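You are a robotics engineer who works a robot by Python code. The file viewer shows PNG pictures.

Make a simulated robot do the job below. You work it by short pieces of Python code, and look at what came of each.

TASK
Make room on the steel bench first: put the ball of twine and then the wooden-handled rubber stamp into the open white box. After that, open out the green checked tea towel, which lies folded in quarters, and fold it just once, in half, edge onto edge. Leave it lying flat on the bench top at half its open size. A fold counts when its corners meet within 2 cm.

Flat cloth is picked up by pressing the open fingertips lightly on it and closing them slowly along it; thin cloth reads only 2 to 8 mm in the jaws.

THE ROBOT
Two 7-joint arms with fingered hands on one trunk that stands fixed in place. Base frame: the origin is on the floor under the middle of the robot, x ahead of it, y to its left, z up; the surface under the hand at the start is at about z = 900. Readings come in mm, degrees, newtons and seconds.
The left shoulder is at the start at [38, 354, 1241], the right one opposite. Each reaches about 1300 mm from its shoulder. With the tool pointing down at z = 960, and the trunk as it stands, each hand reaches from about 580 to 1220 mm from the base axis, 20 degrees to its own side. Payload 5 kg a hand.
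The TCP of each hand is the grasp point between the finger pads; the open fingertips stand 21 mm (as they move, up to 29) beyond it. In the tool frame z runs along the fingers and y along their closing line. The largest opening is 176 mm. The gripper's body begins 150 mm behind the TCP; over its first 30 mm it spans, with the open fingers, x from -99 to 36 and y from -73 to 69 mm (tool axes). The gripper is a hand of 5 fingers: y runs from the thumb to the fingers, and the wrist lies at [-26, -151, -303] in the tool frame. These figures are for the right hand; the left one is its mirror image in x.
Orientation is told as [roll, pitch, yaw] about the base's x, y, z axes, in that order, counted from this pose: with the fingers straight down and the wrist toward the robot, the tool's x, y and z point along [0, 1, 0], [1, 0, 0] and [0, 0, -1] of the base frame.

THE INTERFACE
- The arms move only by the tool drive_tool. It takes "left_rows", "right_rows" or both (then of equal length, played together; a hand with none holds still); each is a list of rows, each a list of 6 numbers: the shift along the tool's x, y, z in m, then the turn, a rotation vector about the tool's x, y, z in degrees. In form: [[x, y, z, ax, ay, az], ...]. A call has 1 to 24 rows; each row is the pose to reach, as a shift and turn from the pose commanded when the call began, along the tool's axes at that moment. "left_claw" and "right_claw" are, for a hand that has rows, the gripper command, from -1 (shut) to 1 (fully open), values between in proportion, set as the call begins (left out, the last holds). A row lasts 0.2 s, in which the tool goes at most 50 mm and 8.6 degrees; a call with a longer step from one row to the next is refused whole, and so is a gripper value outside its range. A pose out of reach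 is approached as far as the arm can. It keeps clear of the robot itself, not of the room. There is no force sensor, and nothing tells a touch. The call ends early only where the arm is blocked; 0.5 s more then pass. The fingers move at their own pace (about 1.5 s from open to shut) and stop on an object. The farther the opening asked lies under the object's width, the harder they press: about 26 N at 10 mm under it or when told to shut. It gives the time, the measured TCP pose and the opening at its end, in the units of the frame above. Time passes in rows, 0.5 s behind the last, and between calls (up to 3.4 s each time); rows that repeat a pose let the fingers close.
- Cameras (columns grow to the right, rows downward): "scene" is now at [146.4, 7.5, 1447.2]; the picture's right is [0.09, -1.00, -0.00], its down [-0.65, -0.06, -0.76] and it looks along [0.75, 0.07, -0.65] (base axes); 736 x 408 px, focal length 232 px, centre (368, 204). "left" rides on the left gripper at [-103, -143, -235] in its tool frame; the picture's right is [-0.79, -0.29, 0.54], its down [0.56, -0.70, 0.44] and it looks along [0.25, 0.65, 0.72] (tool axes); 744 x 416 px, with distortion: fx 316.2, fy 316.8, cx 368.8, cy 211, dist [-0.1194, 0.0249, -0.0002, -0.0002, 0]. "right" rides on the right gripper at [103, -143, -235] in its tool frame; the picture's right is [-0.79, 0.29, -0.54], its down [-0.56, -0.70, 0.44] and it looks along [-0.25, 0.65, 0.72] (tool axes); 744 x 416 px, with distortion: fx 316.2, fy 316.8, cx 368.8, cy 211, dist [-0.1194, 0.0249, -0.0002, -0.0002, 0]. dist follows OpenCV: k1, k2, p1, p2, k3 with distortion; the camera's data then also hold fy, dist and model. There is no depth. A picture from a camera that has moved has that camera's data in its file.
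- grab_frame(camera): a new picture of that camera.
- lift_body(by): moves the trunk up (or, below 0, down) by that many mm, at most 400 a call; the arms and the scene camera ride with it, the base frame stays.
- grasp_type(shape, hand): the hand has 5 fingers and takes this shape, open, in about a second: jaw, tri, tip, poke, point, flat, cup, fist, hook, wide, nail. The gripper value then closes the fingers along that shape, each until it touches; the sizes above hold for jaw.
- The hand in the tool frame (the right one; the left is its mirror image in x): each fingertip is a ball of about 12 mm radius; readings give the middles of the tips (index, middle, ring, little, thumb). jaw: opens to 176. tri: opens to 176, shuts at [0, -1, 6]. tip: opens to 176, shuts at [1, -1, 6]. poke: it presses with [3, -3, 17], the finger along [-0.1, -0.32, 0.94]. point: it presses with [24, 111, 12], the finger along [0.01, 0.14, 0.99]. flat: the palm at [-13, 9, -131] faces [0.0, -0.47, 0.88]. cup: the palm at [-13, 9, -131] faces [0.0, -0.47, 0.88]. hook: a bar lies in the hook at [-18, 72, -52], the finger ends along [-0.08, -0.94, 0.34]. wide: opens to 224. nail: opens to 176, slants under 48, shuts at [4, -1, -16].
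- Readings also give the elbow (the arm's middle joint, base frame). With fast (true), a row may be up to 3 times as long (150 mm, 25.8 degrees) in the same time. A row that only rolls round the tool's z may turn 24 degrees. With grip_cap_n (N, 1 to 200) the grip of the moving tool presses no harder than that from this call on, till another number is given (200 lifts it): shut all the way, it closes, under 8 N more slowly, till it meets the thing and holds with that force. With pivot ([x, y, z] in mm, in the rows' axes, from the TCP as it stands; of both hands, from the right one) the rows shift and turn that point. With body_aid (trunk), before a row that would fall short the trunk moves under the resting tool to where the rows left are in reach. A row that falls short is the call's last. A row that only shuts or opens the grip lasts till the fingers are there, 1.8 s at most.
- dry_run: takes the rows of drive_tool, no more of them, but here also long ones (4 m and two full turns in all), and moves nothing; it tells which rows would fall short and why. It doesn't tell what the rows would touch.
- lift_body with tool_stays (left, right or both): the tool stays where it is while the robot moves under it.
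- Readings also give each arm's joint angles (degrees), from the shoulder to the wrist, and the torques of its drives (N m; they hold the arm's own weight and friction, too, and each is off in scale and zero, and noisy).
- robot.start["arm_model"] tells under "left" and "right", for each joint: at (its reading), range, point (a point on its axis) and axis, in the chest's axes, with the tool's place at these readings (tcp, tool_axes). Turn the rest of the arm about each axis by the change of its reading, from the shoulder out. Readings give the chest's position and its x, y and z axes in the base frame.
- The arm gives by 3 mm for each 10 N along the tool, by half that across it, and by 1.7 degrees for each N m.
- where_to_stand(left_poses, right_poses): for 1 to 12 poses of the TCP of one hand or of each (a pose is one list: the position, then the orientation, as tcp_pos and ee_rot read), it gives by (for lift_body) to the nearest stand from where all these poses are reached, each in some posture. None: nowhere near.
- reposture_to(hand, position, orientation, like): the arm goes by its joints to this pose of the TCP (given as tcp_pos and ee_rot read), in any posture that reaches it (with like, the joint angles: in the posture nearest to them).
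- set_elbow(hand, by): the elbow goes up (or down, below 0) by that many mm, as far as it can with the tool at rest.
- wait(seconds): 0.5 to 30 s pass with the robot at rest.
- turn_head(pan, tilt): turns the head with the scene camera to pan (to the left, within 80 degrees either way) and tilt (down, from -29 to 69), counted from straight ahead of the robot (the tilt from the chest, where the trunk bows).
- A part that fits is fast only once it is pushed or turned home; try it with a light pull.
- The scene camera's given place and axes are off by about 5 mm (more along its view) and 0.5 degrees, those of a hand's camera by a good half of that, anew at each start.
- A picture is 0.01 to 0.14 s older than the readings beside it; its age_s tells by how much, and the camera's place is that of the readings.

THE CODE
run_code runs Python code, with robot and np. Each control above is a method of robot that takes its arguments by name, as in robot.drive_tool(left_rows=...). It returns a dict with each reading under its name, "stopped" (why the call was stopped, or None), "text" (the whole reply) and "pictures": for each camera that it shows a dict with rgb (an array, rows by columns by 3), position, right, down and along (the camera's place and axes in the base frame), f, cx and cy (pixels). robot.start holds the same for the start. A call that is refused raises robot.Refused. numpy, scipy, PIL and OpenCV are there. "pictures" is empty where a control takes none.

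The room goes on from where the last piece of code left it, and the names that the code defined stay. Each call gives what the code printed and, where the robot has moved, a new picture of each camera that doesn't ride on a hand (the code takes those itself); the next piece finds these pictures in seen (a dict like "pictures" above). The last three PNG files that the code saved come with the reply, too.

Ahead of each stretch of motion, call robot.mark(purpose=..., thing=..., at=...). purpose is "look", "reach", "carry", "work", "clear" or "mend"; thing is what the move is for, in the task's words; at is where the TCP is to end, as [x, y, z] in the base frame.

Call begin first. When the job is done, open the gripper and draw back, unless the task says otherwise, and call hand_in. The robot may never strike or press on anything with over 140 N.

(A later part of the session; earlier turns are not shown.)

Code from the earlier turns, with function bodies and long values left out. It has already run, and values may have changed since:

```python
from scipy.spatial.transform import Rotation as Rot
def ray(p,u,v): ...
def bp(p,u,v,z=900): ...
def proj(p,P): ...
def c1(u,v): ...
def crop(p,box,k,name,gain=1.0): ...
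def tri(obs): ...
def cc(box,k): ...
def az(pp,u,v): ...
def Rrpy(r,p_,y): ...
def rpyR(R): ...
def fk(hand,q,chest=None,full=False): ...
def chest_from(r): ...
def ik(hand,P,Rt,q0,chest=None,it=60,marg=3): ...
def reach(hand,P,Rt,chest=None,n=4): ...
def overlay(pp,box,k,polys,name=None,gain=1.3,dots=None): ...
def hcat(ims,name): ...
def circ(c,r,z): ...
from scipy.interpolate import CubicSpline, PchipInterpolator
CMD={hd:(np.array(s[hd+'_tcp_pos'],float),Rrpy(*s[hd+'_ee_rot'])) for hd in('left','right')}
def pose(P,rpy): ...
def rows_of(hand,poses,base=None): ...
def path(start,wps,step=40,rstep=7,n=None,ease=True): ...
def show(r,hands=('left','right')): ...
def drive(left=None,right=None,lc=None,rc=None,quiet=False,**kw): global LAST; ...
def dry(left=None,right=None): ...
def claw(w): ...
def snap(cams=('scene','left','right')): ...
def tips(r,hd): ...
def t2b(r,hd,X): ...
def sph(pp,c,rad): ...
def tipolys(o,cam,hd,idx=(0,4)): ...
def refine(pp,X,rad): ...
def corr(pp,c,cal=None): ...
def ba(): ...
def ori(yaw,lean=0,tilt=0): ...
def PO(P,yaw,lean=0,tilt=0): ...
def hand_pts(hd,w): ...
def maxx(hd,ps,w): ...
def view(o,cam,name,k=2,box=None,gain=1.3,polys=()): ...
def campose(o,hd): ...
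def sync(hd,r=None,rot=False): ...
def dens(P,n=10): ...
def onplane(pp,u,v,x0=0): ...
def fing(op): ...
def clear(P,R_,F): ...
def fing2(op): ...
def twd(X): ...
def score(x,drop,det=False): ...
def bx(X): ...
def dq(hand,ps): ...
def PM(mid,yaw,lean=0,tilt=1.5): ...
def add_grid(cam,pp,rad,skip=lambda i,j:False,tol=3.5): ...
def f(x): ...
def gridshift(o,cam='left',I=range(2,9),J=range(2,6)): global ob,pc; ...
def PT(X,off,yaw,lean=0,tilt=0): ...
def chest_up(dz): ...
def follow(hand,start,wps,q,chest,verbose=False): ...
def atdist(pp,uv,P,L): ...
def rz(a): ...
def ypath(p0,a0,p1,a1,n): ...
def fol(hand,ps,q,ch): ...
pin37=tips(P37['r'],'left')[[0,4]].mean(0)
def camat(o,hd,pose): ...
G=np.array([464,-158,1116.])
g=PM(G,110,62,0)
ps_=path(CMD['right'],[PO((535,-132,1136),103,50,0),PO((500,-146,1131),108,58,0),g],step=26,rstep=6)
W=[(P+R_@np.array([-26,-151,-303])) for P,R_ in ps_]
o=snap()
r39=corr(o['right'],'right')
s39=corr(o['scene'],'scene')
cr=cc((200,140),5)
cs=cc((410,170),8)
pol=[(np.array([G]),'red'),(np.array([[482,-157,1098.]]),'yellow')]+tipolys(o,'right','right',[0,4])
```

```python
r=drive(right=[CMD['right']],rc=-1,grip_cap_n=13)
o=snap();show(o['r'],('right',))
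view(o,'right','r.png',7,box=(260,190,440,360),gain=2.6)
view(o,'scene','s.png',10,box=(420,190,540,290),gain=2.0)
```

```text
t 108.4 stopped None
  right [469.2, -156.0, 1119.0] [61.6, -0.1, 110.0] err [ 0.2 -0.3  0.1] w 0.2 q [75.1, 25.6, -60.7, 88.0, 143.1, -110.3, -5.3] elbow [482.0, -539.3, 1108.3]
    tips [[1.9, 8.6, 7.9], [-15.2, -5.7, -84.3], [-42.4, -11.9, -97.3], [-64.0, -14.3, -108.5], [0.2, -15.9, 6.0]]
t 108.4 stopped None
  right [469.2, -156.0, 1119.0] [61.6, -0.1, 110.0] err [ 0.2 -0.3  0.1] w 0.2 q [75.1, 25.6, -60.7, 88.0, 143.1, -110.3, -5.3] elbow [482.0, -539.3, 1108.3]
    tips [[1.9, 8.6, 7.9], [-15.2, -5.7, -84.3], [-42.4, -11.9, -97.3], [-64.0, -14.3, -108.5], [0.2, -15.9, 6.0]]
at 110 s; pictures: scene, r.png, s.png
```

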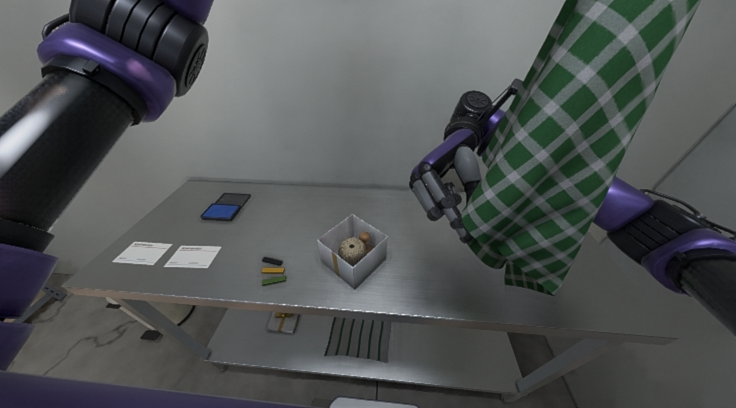

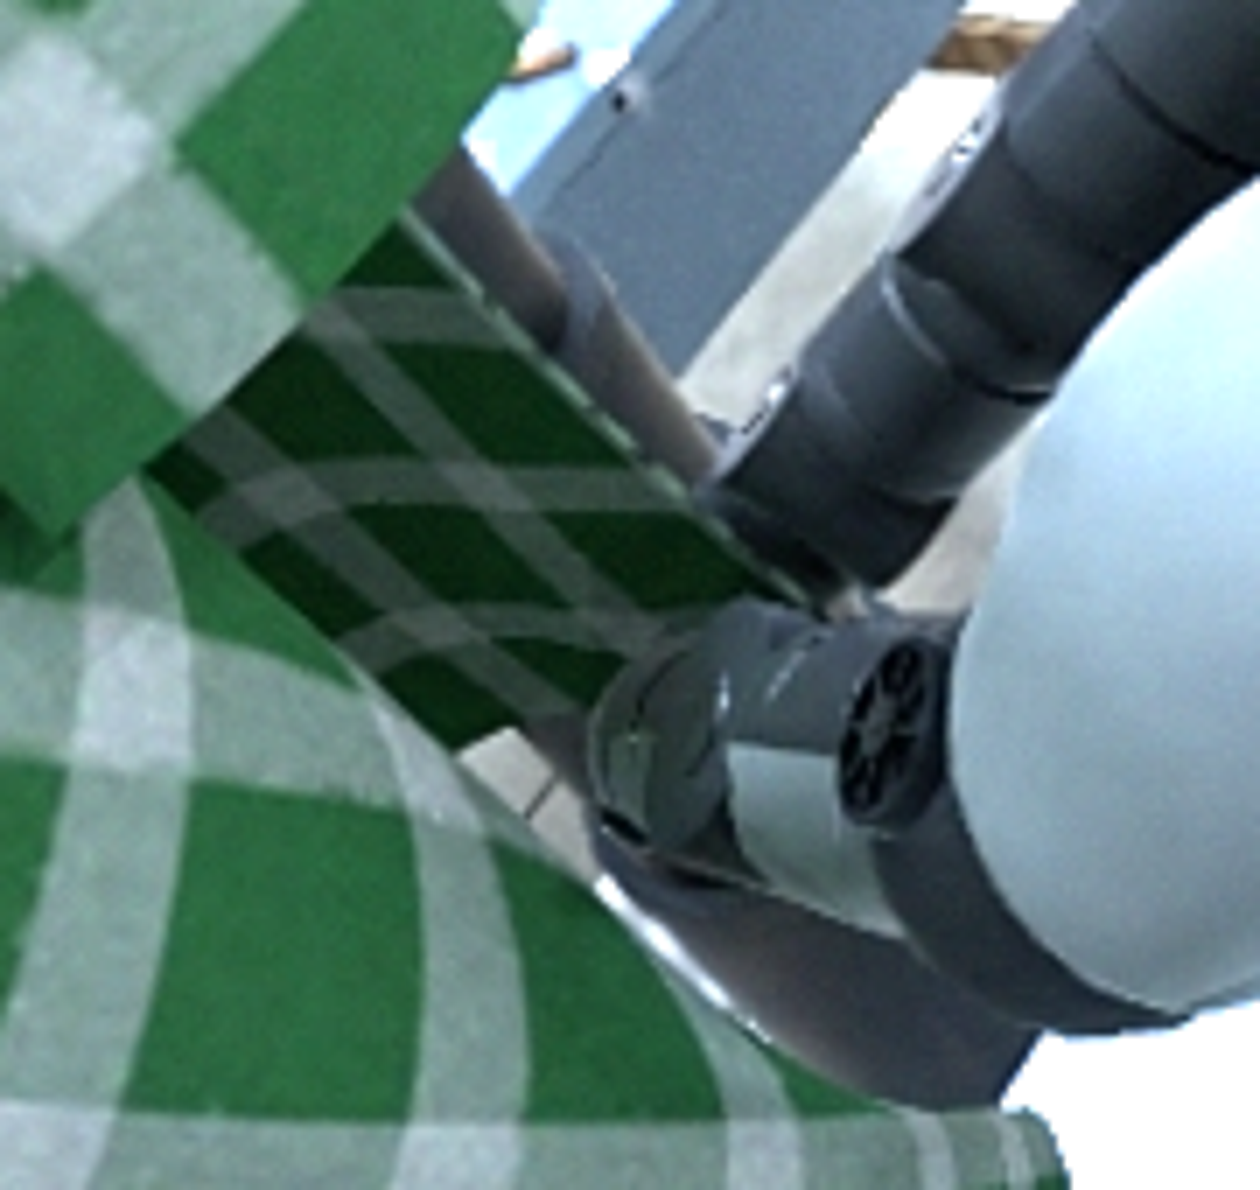

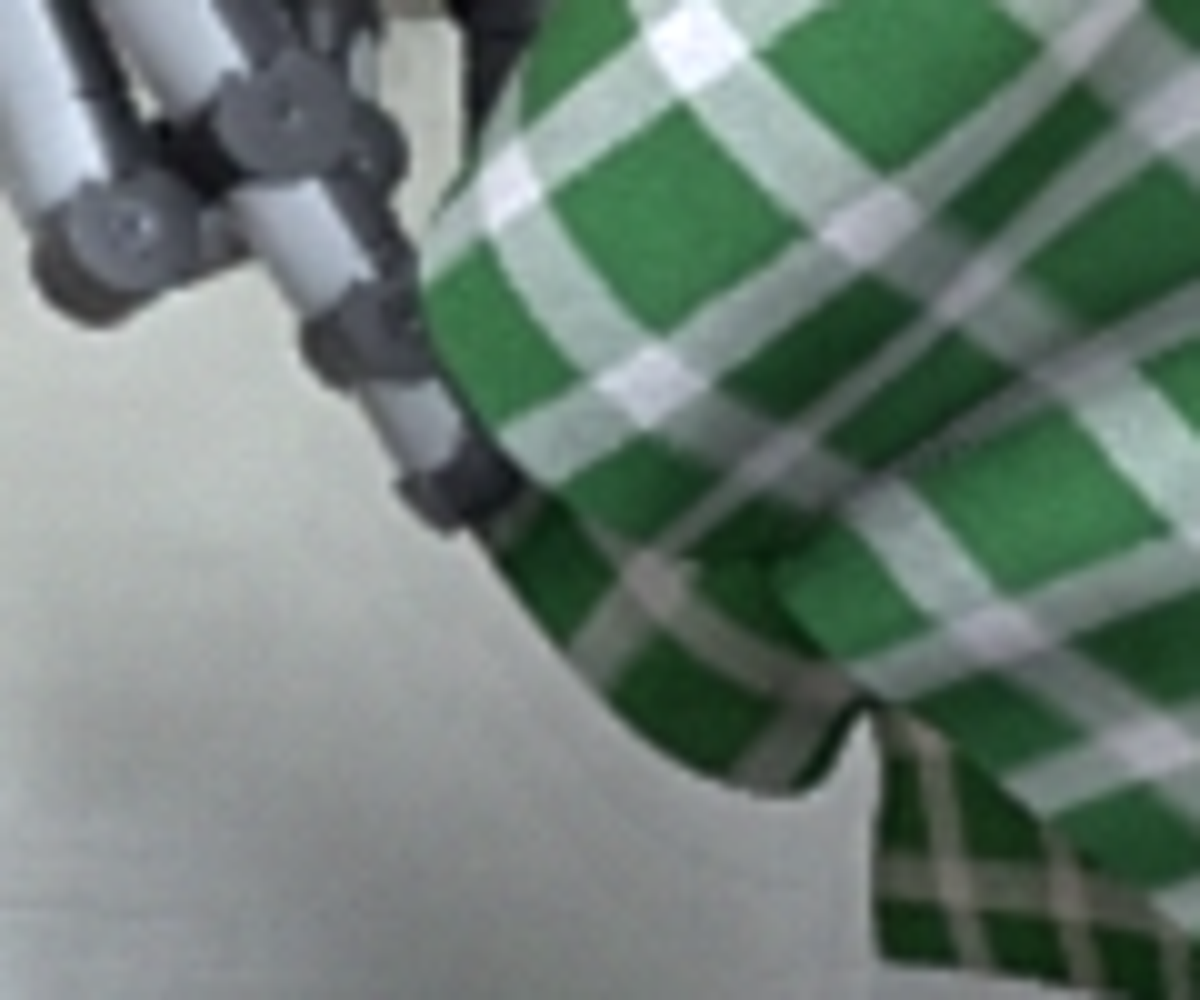

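```python
def wpath(W,ts,n,ease=0.5):
    """W: rows of (x,y,z,yaw,lean,tilt) for the pinch point"""
    f=PchipInterpolator(np.array(ts,float),np.array(W,float))
    t=np.linspace(0,1,n+1)[1:];t=(1-ease)*t+ease*(3*t*t-2*t**3)
    return [PM(w[:3],*w[3:]) for w in f(t*ts[-1])]
def pinch(p): return p[0]+p[1]@np.array([0,-0.5,6.2])
def steps(start,ps):
    A=[start]+list(ps)
    return round(max(np.linalg.norm(A[i+1][0]-A[i][0]) for i in range(len(ps))),1),round(max(np.degrees(Rot.from_matrix(A[i][1].T@A[i+1][1]).magnitude()) for i in range(len(ps))),1)
sync('left');sync('right')
l0=list(pinch(CMD['left']))+[-186,80,-15];r0=list(pinch(CMD['right']))+[110,62,0]
ts=[0,0.3,0.65,1]
WL=[l0,[490,-140,1655,-162,72,-10],[640,-90,1590,-122,60,-2],[845,-85,1455,-90,55,0]]
WR=[r0,[600,-195,1175,80,48,3],[735,-410,1290,46,25,18],[845,-618,1455,15,5,38]]
n=24
pl=wpath(WL,ts,n,0.35);pr_=wpath(WR,ts,n,0.35)
print(steps(CMD['left'],pl),steps(CMD['right'],pr_))
print([round(np.linalg.norm(pinch(a)-pinch(b))) for a,b in zip(pl,pr_)])
print('wrist x',[round((P+R_@np.array([-26,-151,-303]))[0]) for P,R_ in pr_])
print(maxx('left',pl,0),maxx('right',pr_,0))
print(robot.dry_run(left_rows=rows_of('left',pl),right_rows=rows_of('right',pr_))['text'][:900])
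```

```text
(np.float64(29.4), np.float64(6.6)) (np.float64(44.6), np.float64(6.8))
[548, 542, 536, 529, 521, 512, 503, 494, 483, 472, 461, 454, 450, 449, 449, 449, 451, 456, 464, 474, 487, 501, 517, 533]
wrist x [793, 801, 809, 815, 819, 820, 819, 815, 807, 794, 778, 759, 736, 713, 691, 669, 649, 630, 613, 598, 586, 576, 568, 562]
848.1127777682982 878.4179964054255
every row is in reach
left fingertips at the last pose, as now bent (base frame): [[845.0, -99.0, 1453.0], [764.0, -84.0, 1530.0], [771.0, -80.0, 1561.0], [776.0, -78.0, 1583.0], [845.0, -74.0, 1456.0]]
right fingertips at the last pose, as now bent (base frame): [[852.0, -614.0, 1459.0], [784.0, -661.0, 1536.0], [783.0, -691.0, 1540.0], [784.0, -714.0, 1545.0], [834.0, -622.0, 1445.0]]
at 110 s; pictures: scene
```

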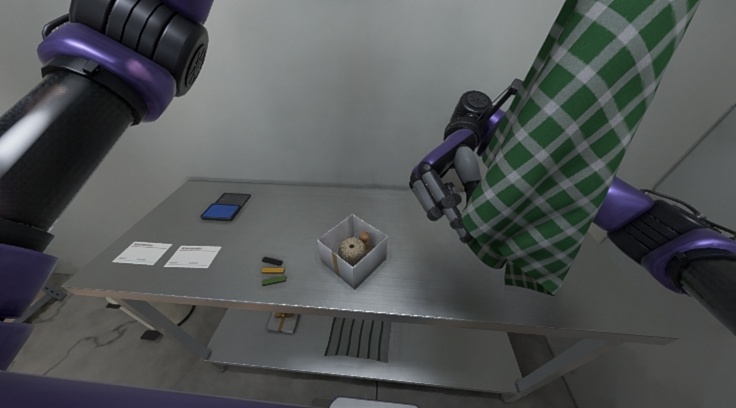

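```python
robot.mark(purpose='work',thing='tea towel, open it out between both hands',at=[float(x) for x in pr_[-1][0].round()])
r=drive(left=pl,right=pr_)
o=snap()
view(o,'scene','s.png',4,box=(330,0,700,330),gain=1.4)
view(o,'right','r.png',2,gain=1.5)
view(o,'left','l.png',2,gain=1.5)
```

```text
t 115.6 stopped None
  left [840.0, -87.7, 1459.5] [54.8, 0.0, -90.0] err [ 0.1 -2.2  0.9] w 0.0 q [134.1, 18.5, -93.2, 86.8, 92.0, -47.1, -27.8] elbow [413.7, 481.5, 1549.8]
    tips [[-1.9, 10.6, 8.8], [14.2, -3.8, -101.8], [44.2, -8.1, -113.7], [65.6, -9.4, -123.3], [0.6, -13.6, 5.9]]
  right [841.8, -622.2, 1457.2] [4.9, -38.3, 15.2] err [-0.  -2.8 -3. ] w 0.2 q [94.2, 70.1, -42.7, 88.9, 89.6, -61.2, 3.1] elbow [233.1, -816.9, 1269.7]
    tips [[2.7, 7.4, 8.5], [-14.8, -3.7, -102.9], [-43.5, -7.4, -115.7], [-65.2, -8.4, -123.2], [0.4, -14.7, 5.6]]
at 117 s; pictures: scene, s.png, r.png, l.png
```

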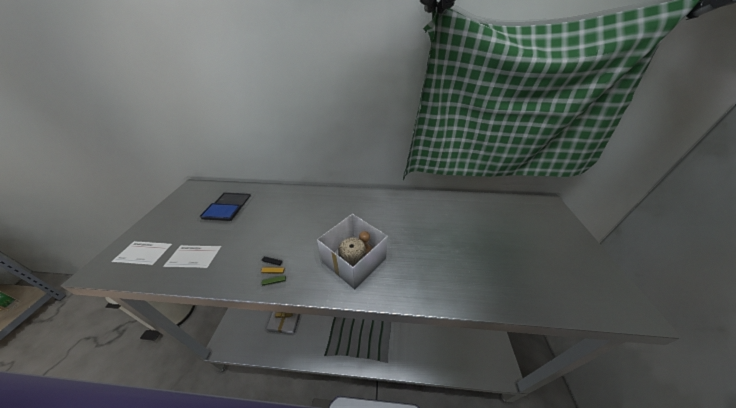

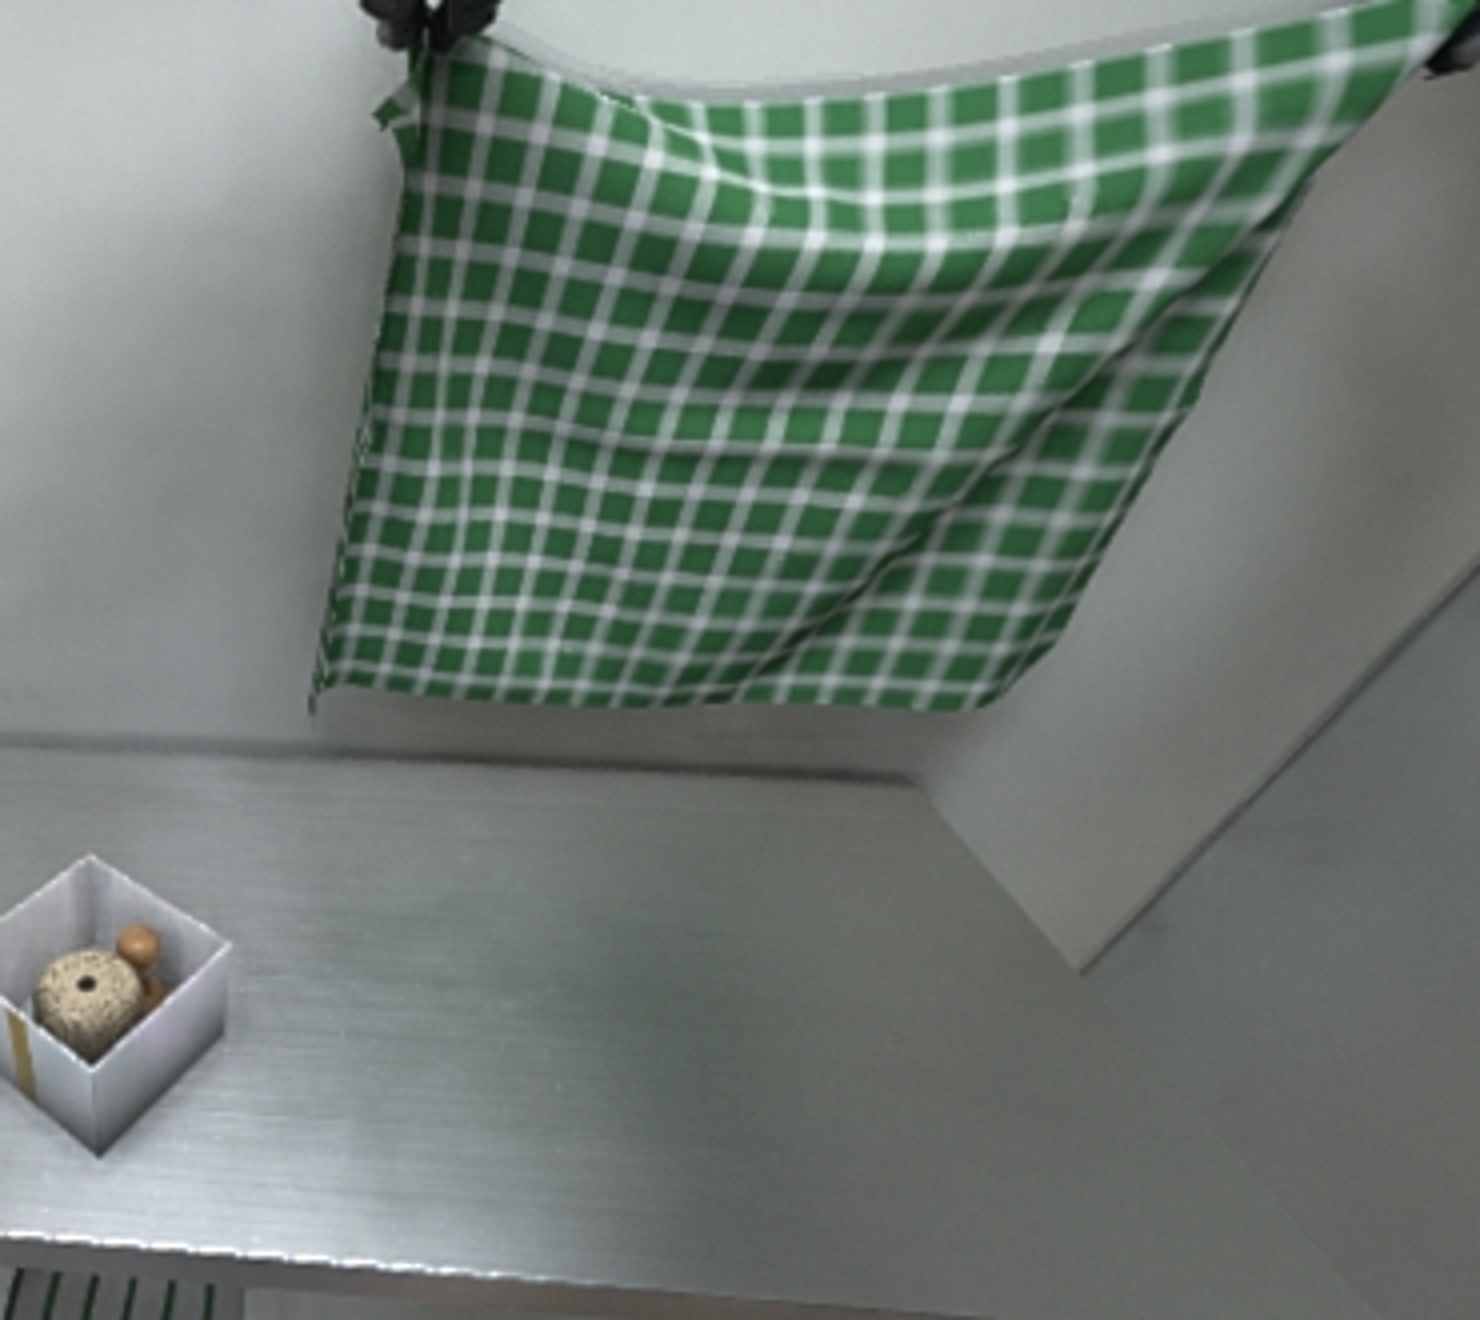

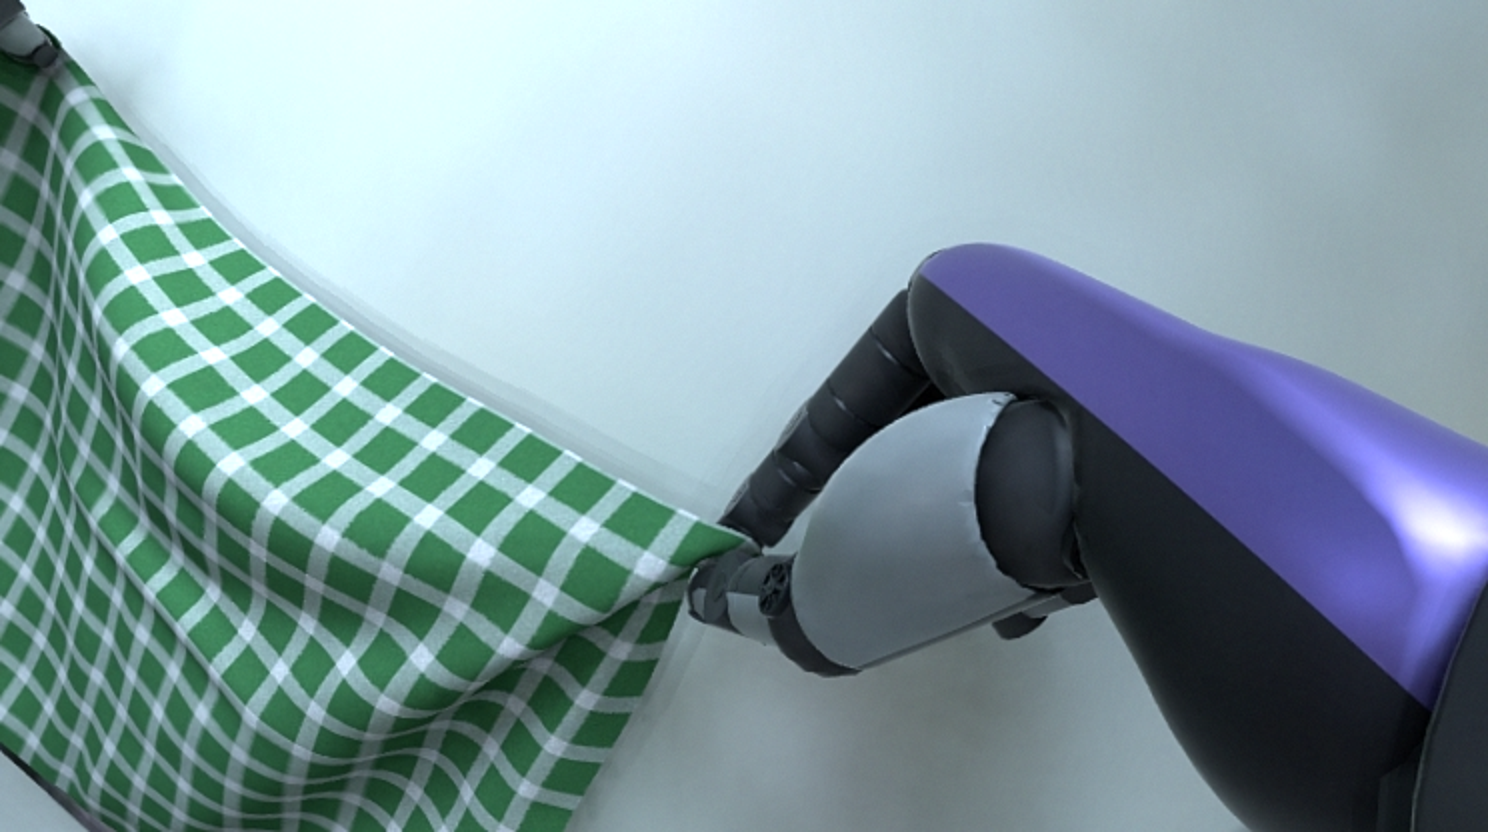

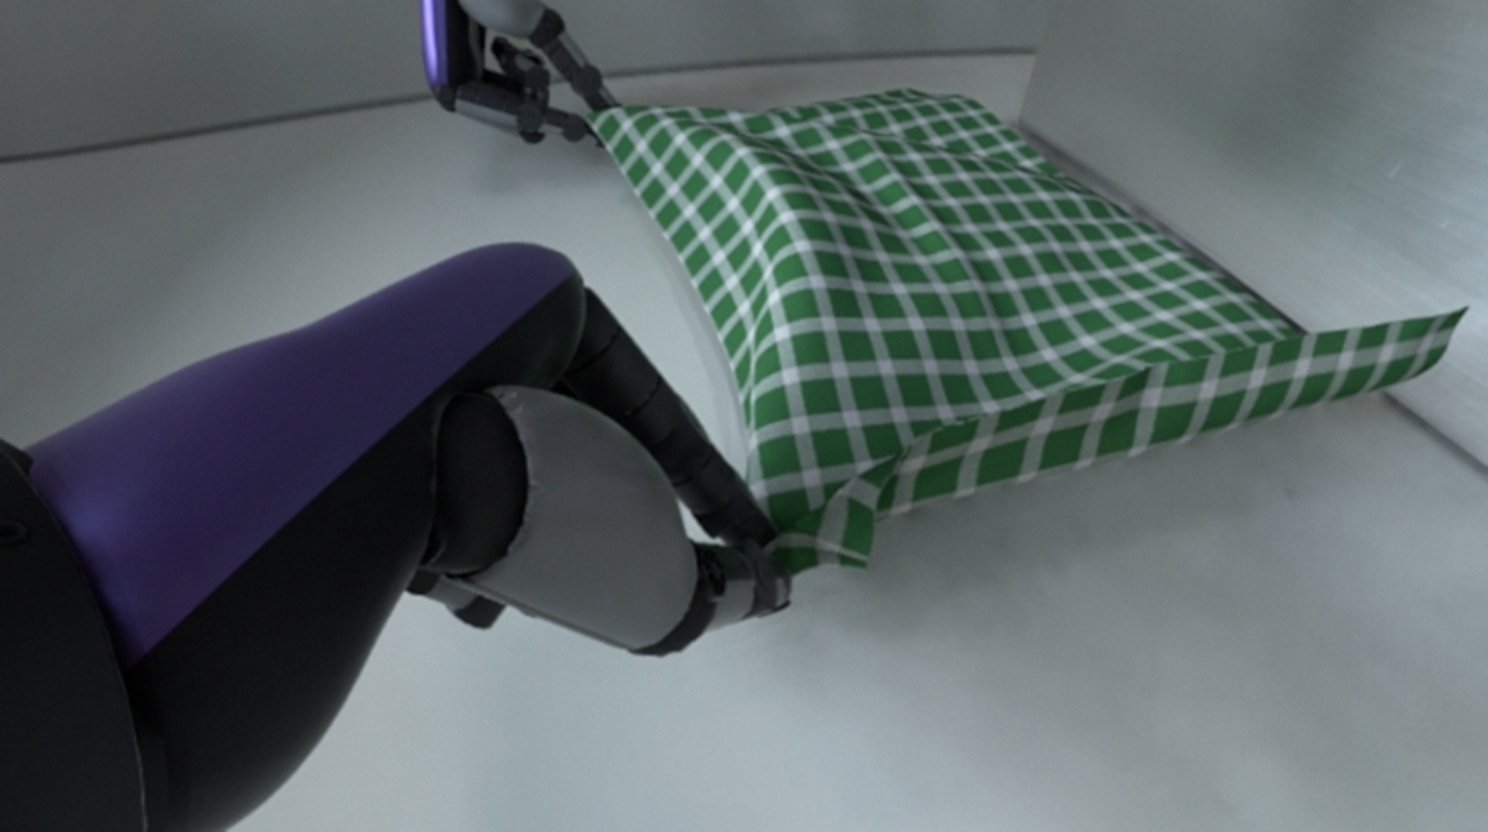

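```python
PS=snap()
sS=corr(PS['scene'],'scene');lS=corr(PS['left'],'left');rS=corr(PS['right'],'right')
view(PS,'scene','s.png',8,box=(395,110,620,195),gain=1.6)
view(PS,'left','l.png',4,box=(280,20,744,310),gain=1.8)
view(PS,'right','r.png',4,box=(0,0,400,300),gain=1.4)
print(tips(PS['r'],'left')[[0,4]].mean(0),tips(PS['r'],'right')[[0,4]].mean(0))
```

```text
[ 845.6  -86.2 1454.7] [ 842.6 -619.8 1449.5]
at 119 s; pictures: s.png, l.png, r.png
```

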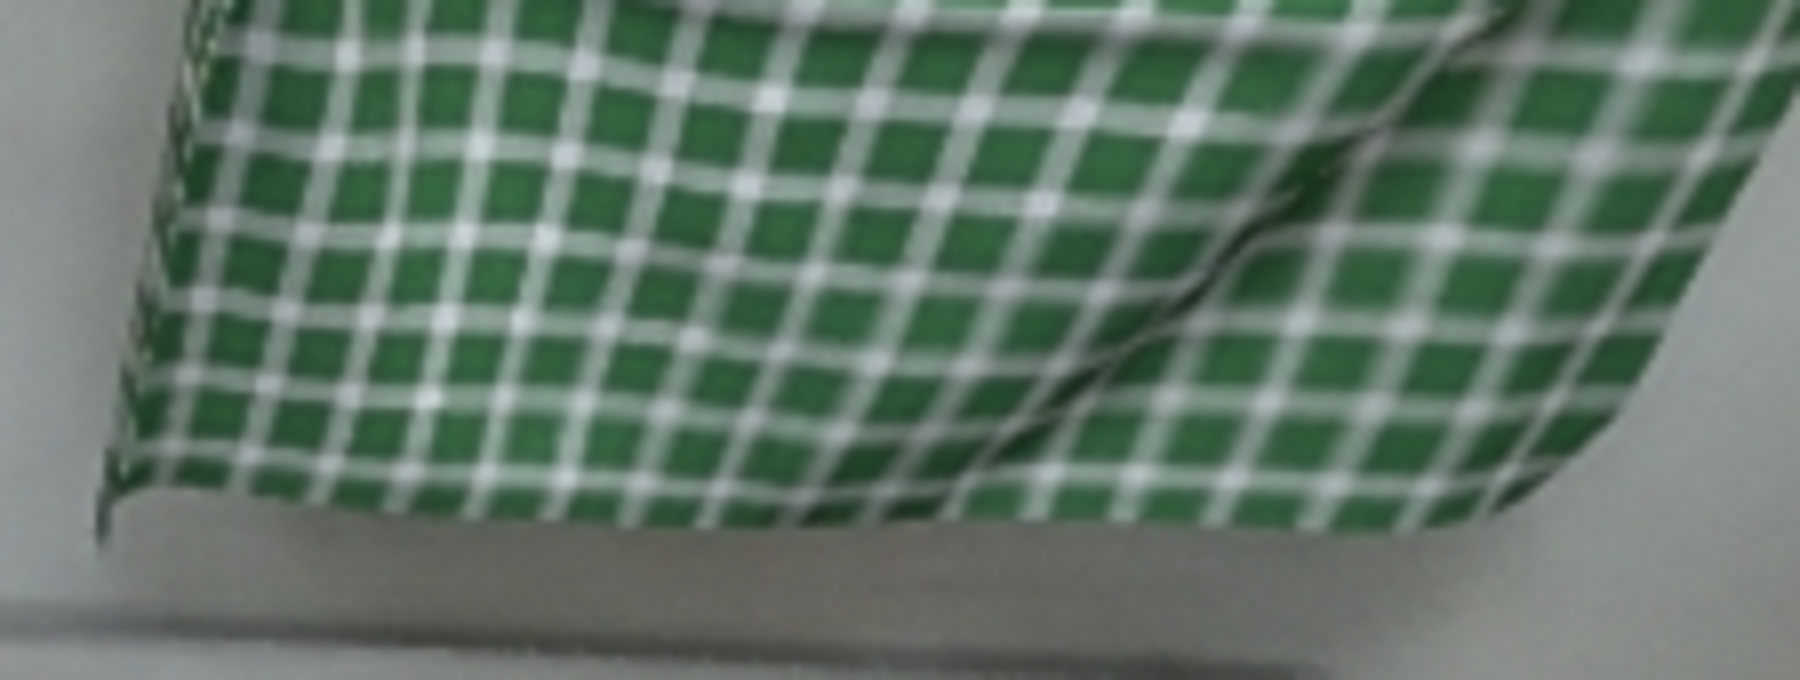

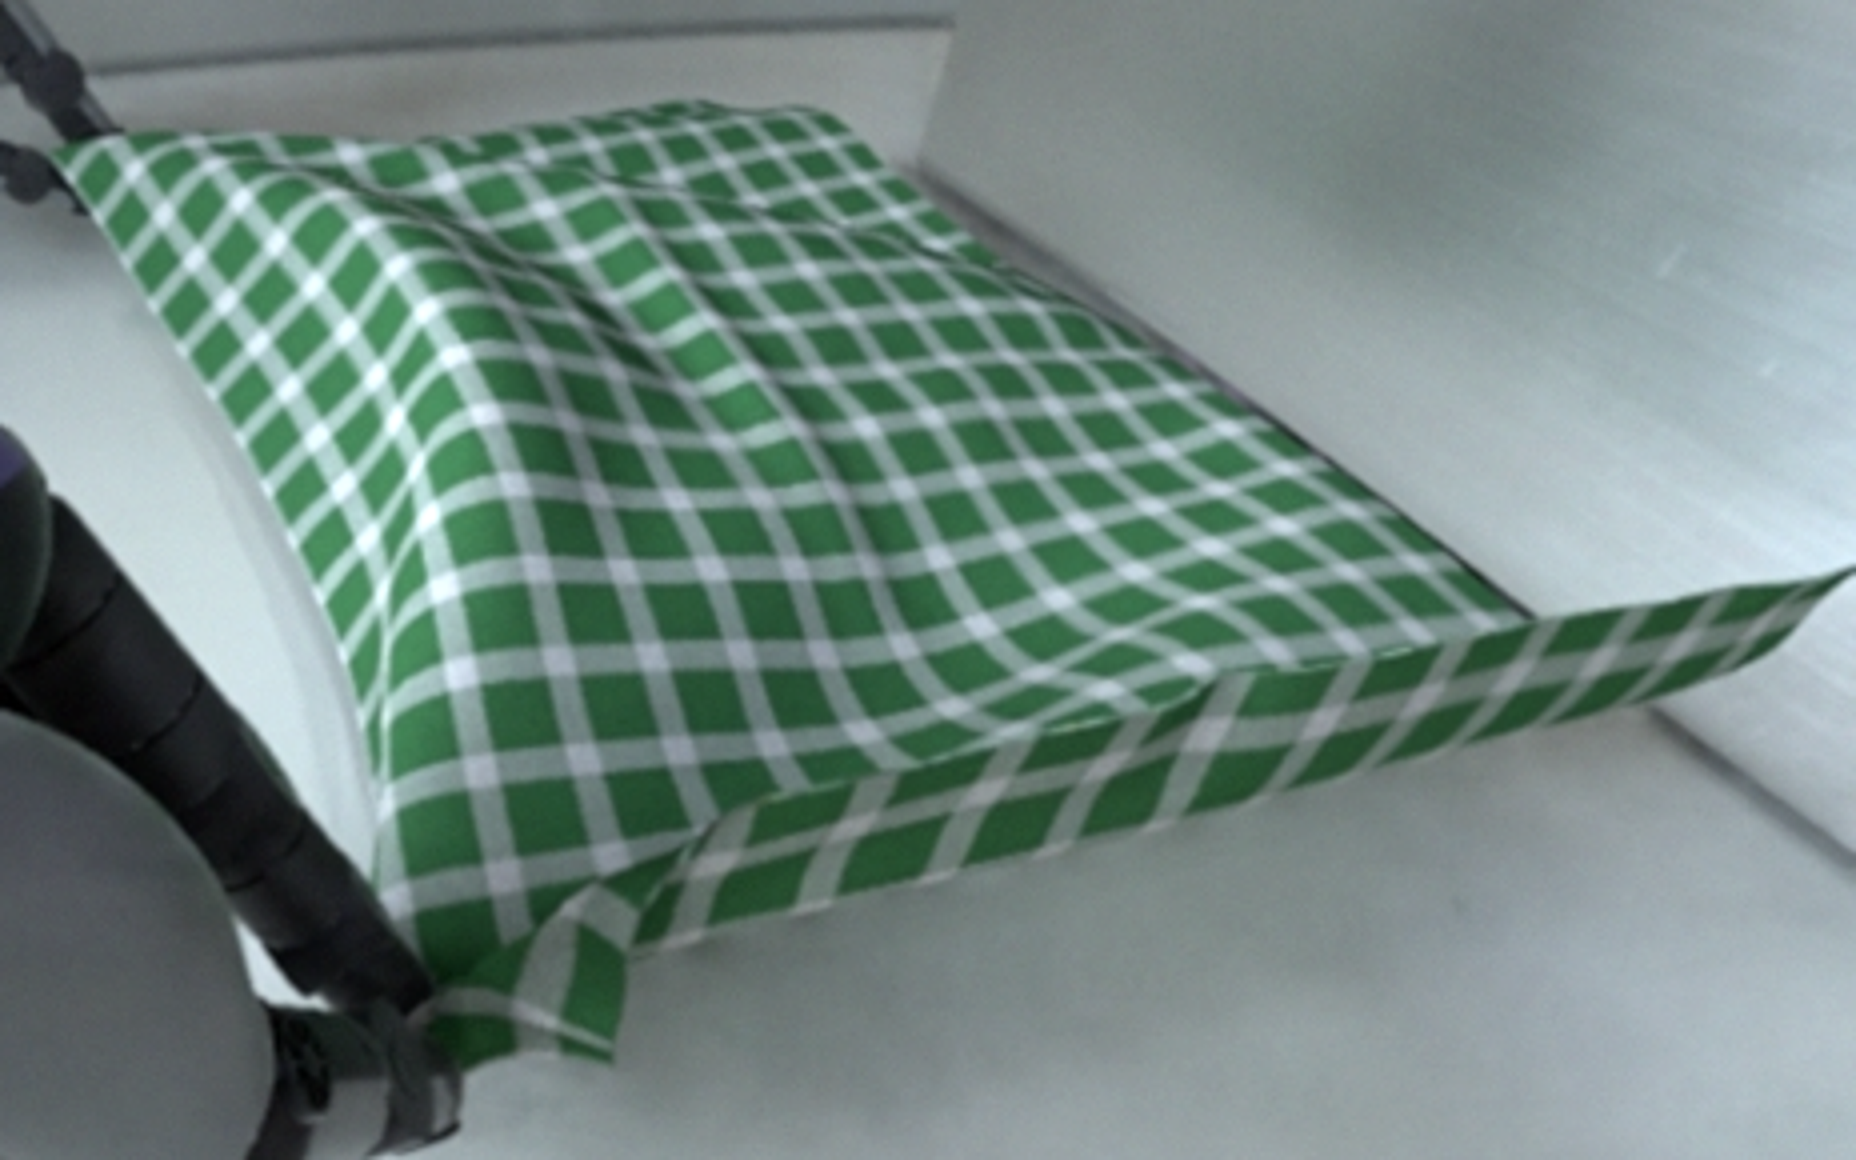

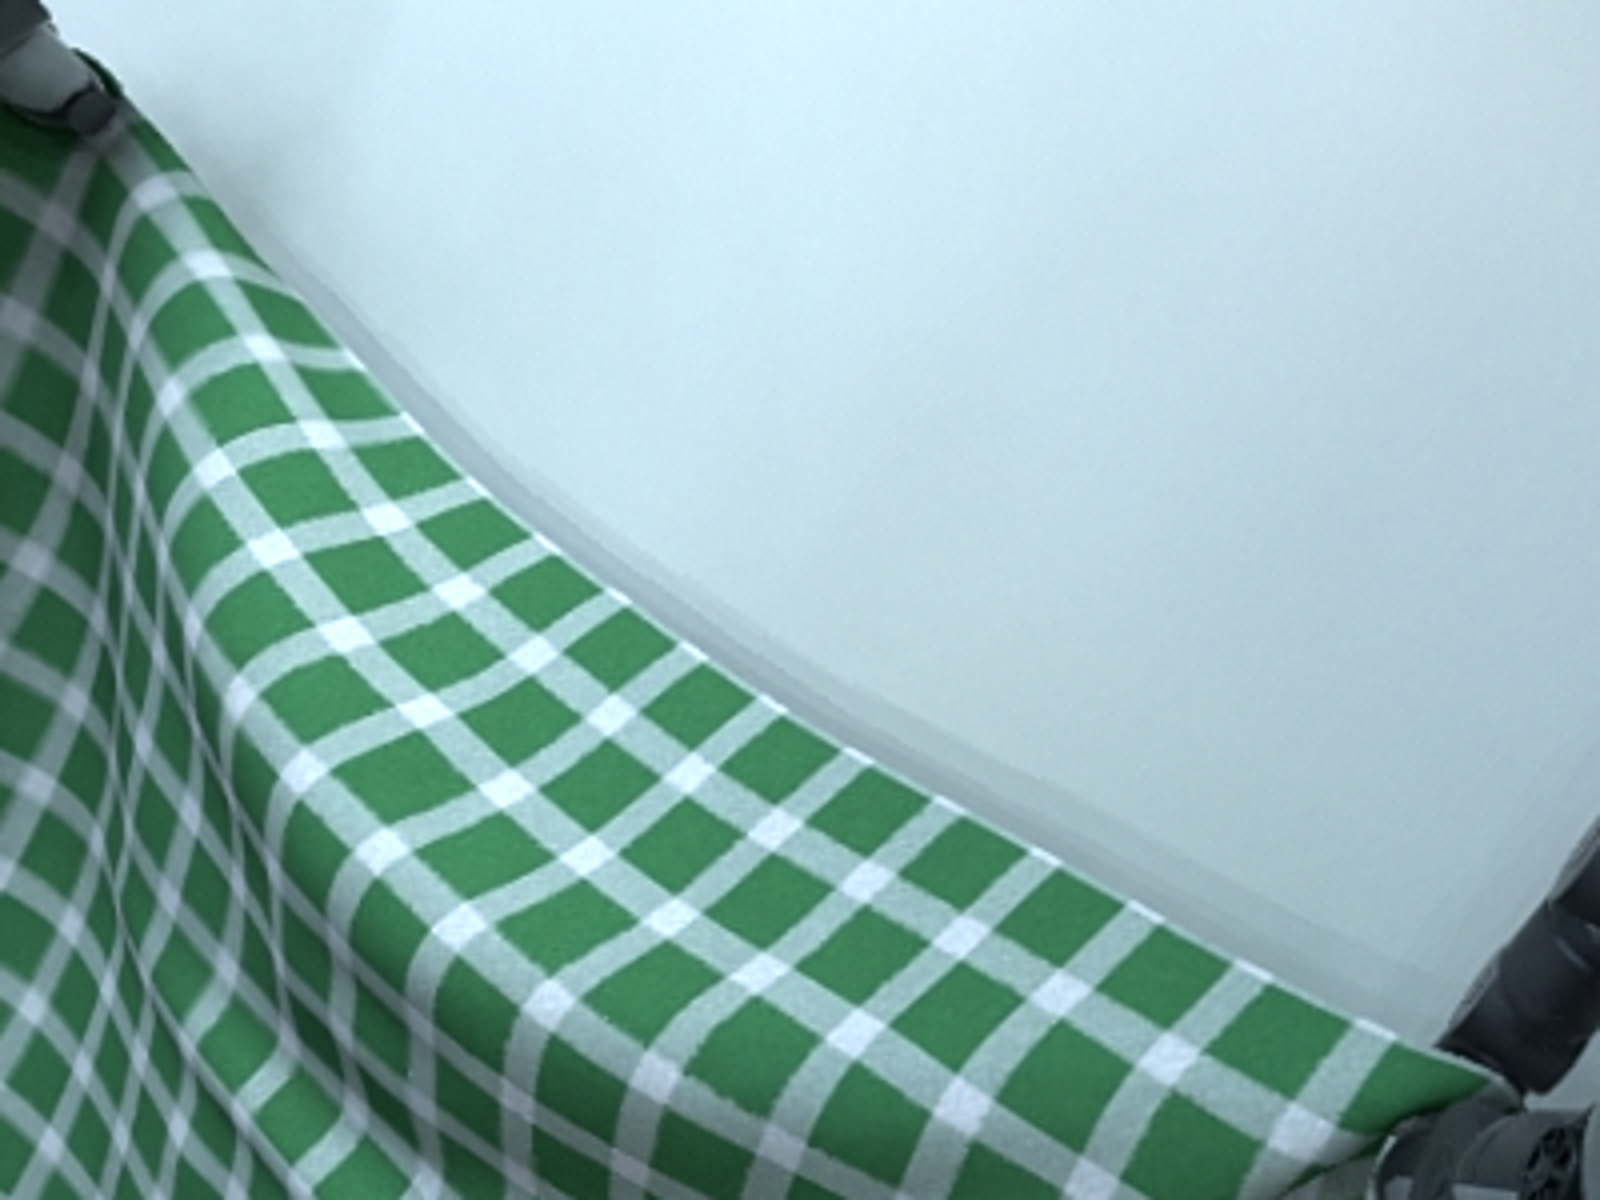

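```python
cR=cc((0,0),4);cS=cc((330,0),4)
ER=[(1252,970),(1147,912),(1042,857),(948,805),(858,757),(770,705),(693,652),(620,597),(547,545),(478,487),(412,422)]
ES=[(1335,15),(1243,33),(1158,47),(1080,63),(1008,77),(938,88),(875,95),(812,101),(752,103),(700,103),(645,98)]
E=[]
for u,v in zip(ER,ES):
    X,e=tri([(rS,*cR(*u)),(sS,*cS(*v))]);E.append(X);print(X.round(),e[0],end='; ')
E=np.array(E);print();print(np.linalg.norm(np.diff(E,axis=0),axis=1).round(1),np.linalg.norm(np.diff(E,axis=0),axis=1).mean())
pL=tips(PS['r'],'left')[[0,4]].mean(0);pR=tips(PS['r'],'right')[[0,4]].mean(0)
print(np.linalg.norm(E[0]-pR),np.linalg.norm(E[-1]-pL))
cL=cc((280,20),4);cH=cc((395,110),8)
print('Q3',tri([(lS,*cL(1856,570)),(sS,*cH(100,552))]))
print('Q2',tri([(lS,*cL(700,98)),(sS,*cH(1620,415))]),tri([(lS,*cL(830,115)),(sS,*cH(1470,528))]))
for u,v in [((1500,612),(243,495)),((1440,550),(315,503)),((1385,505),(395,513)),((1500,612),(315,503)),((1440,550),(395,513))]:
    print(u,v,tri([(lS,*cL(*u)),(sS,*cH(*v))]))
```

```text
[ 845. -561. 1454.] 0.4; [ 857. -529. 1447.] 0.0; [ 865. -496. 1440.] 1.0; [ 872. -463. 1433.] 0.9; [ 877. -430. 1427.] 1.0; [ 881. -396. 1422.] 1.0; [ 884. -363. 1419.] 0.7; [ 887. -330. 1416.] 0.2; [ 888. -296. 1415.] 0.6; [ 887. -264. 1416.] 0.2; [ 886. -230. 1419.] 0.9; 
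[34.5 35.3 34.  33.6 34.8 33.  34.1 34.1 31.8 34.1] 33.928176591861764
59.024028563279465 153.5065811402101
Q3 (array([ 765.5,  -59.7, 1034.2]), [0.7, 0.7])
Q2 (array([ 846. , -653.7, 1075.3]), [1.5, 1.5]) (array([ 844.4, -619.3, 1015. ]), [11.2, 11.2])
(1500, 612) (243, 495) (array([ 843.9, -129.8, 1016. ]), [2.6, 2.6])
(1440, 550) (315, 503) (array([ 838.7, -160.1, 1017. ]), [3.0, 3.0])
(1385, 505) (395, 513) (array([ 841.6, -193.4, 1010.7]), [0.6, 0.6])
(1500, 612) (315, 503) (array([ 854.2, -150.4, 1001.7]), [11.5, 11.5])
(1440, 550) (395, 513) (array([ 850.7, -184.4,  999.8]), [12.1, 12.1])
at 119 s; pictures: none, as the robot has not moved
```

```python
view(PS,'scene','s.png',20,box=(555,130,620,190),gain=1.8)
view(PS,'left','l.png',16,box=(410,30,520,90),gain=2.2)
view(PS,'right','r.png',5,box=(180,260,400,416),gain=1.6)
```

```text
at 119 s; pictures: s.png, l.png, r.png
```

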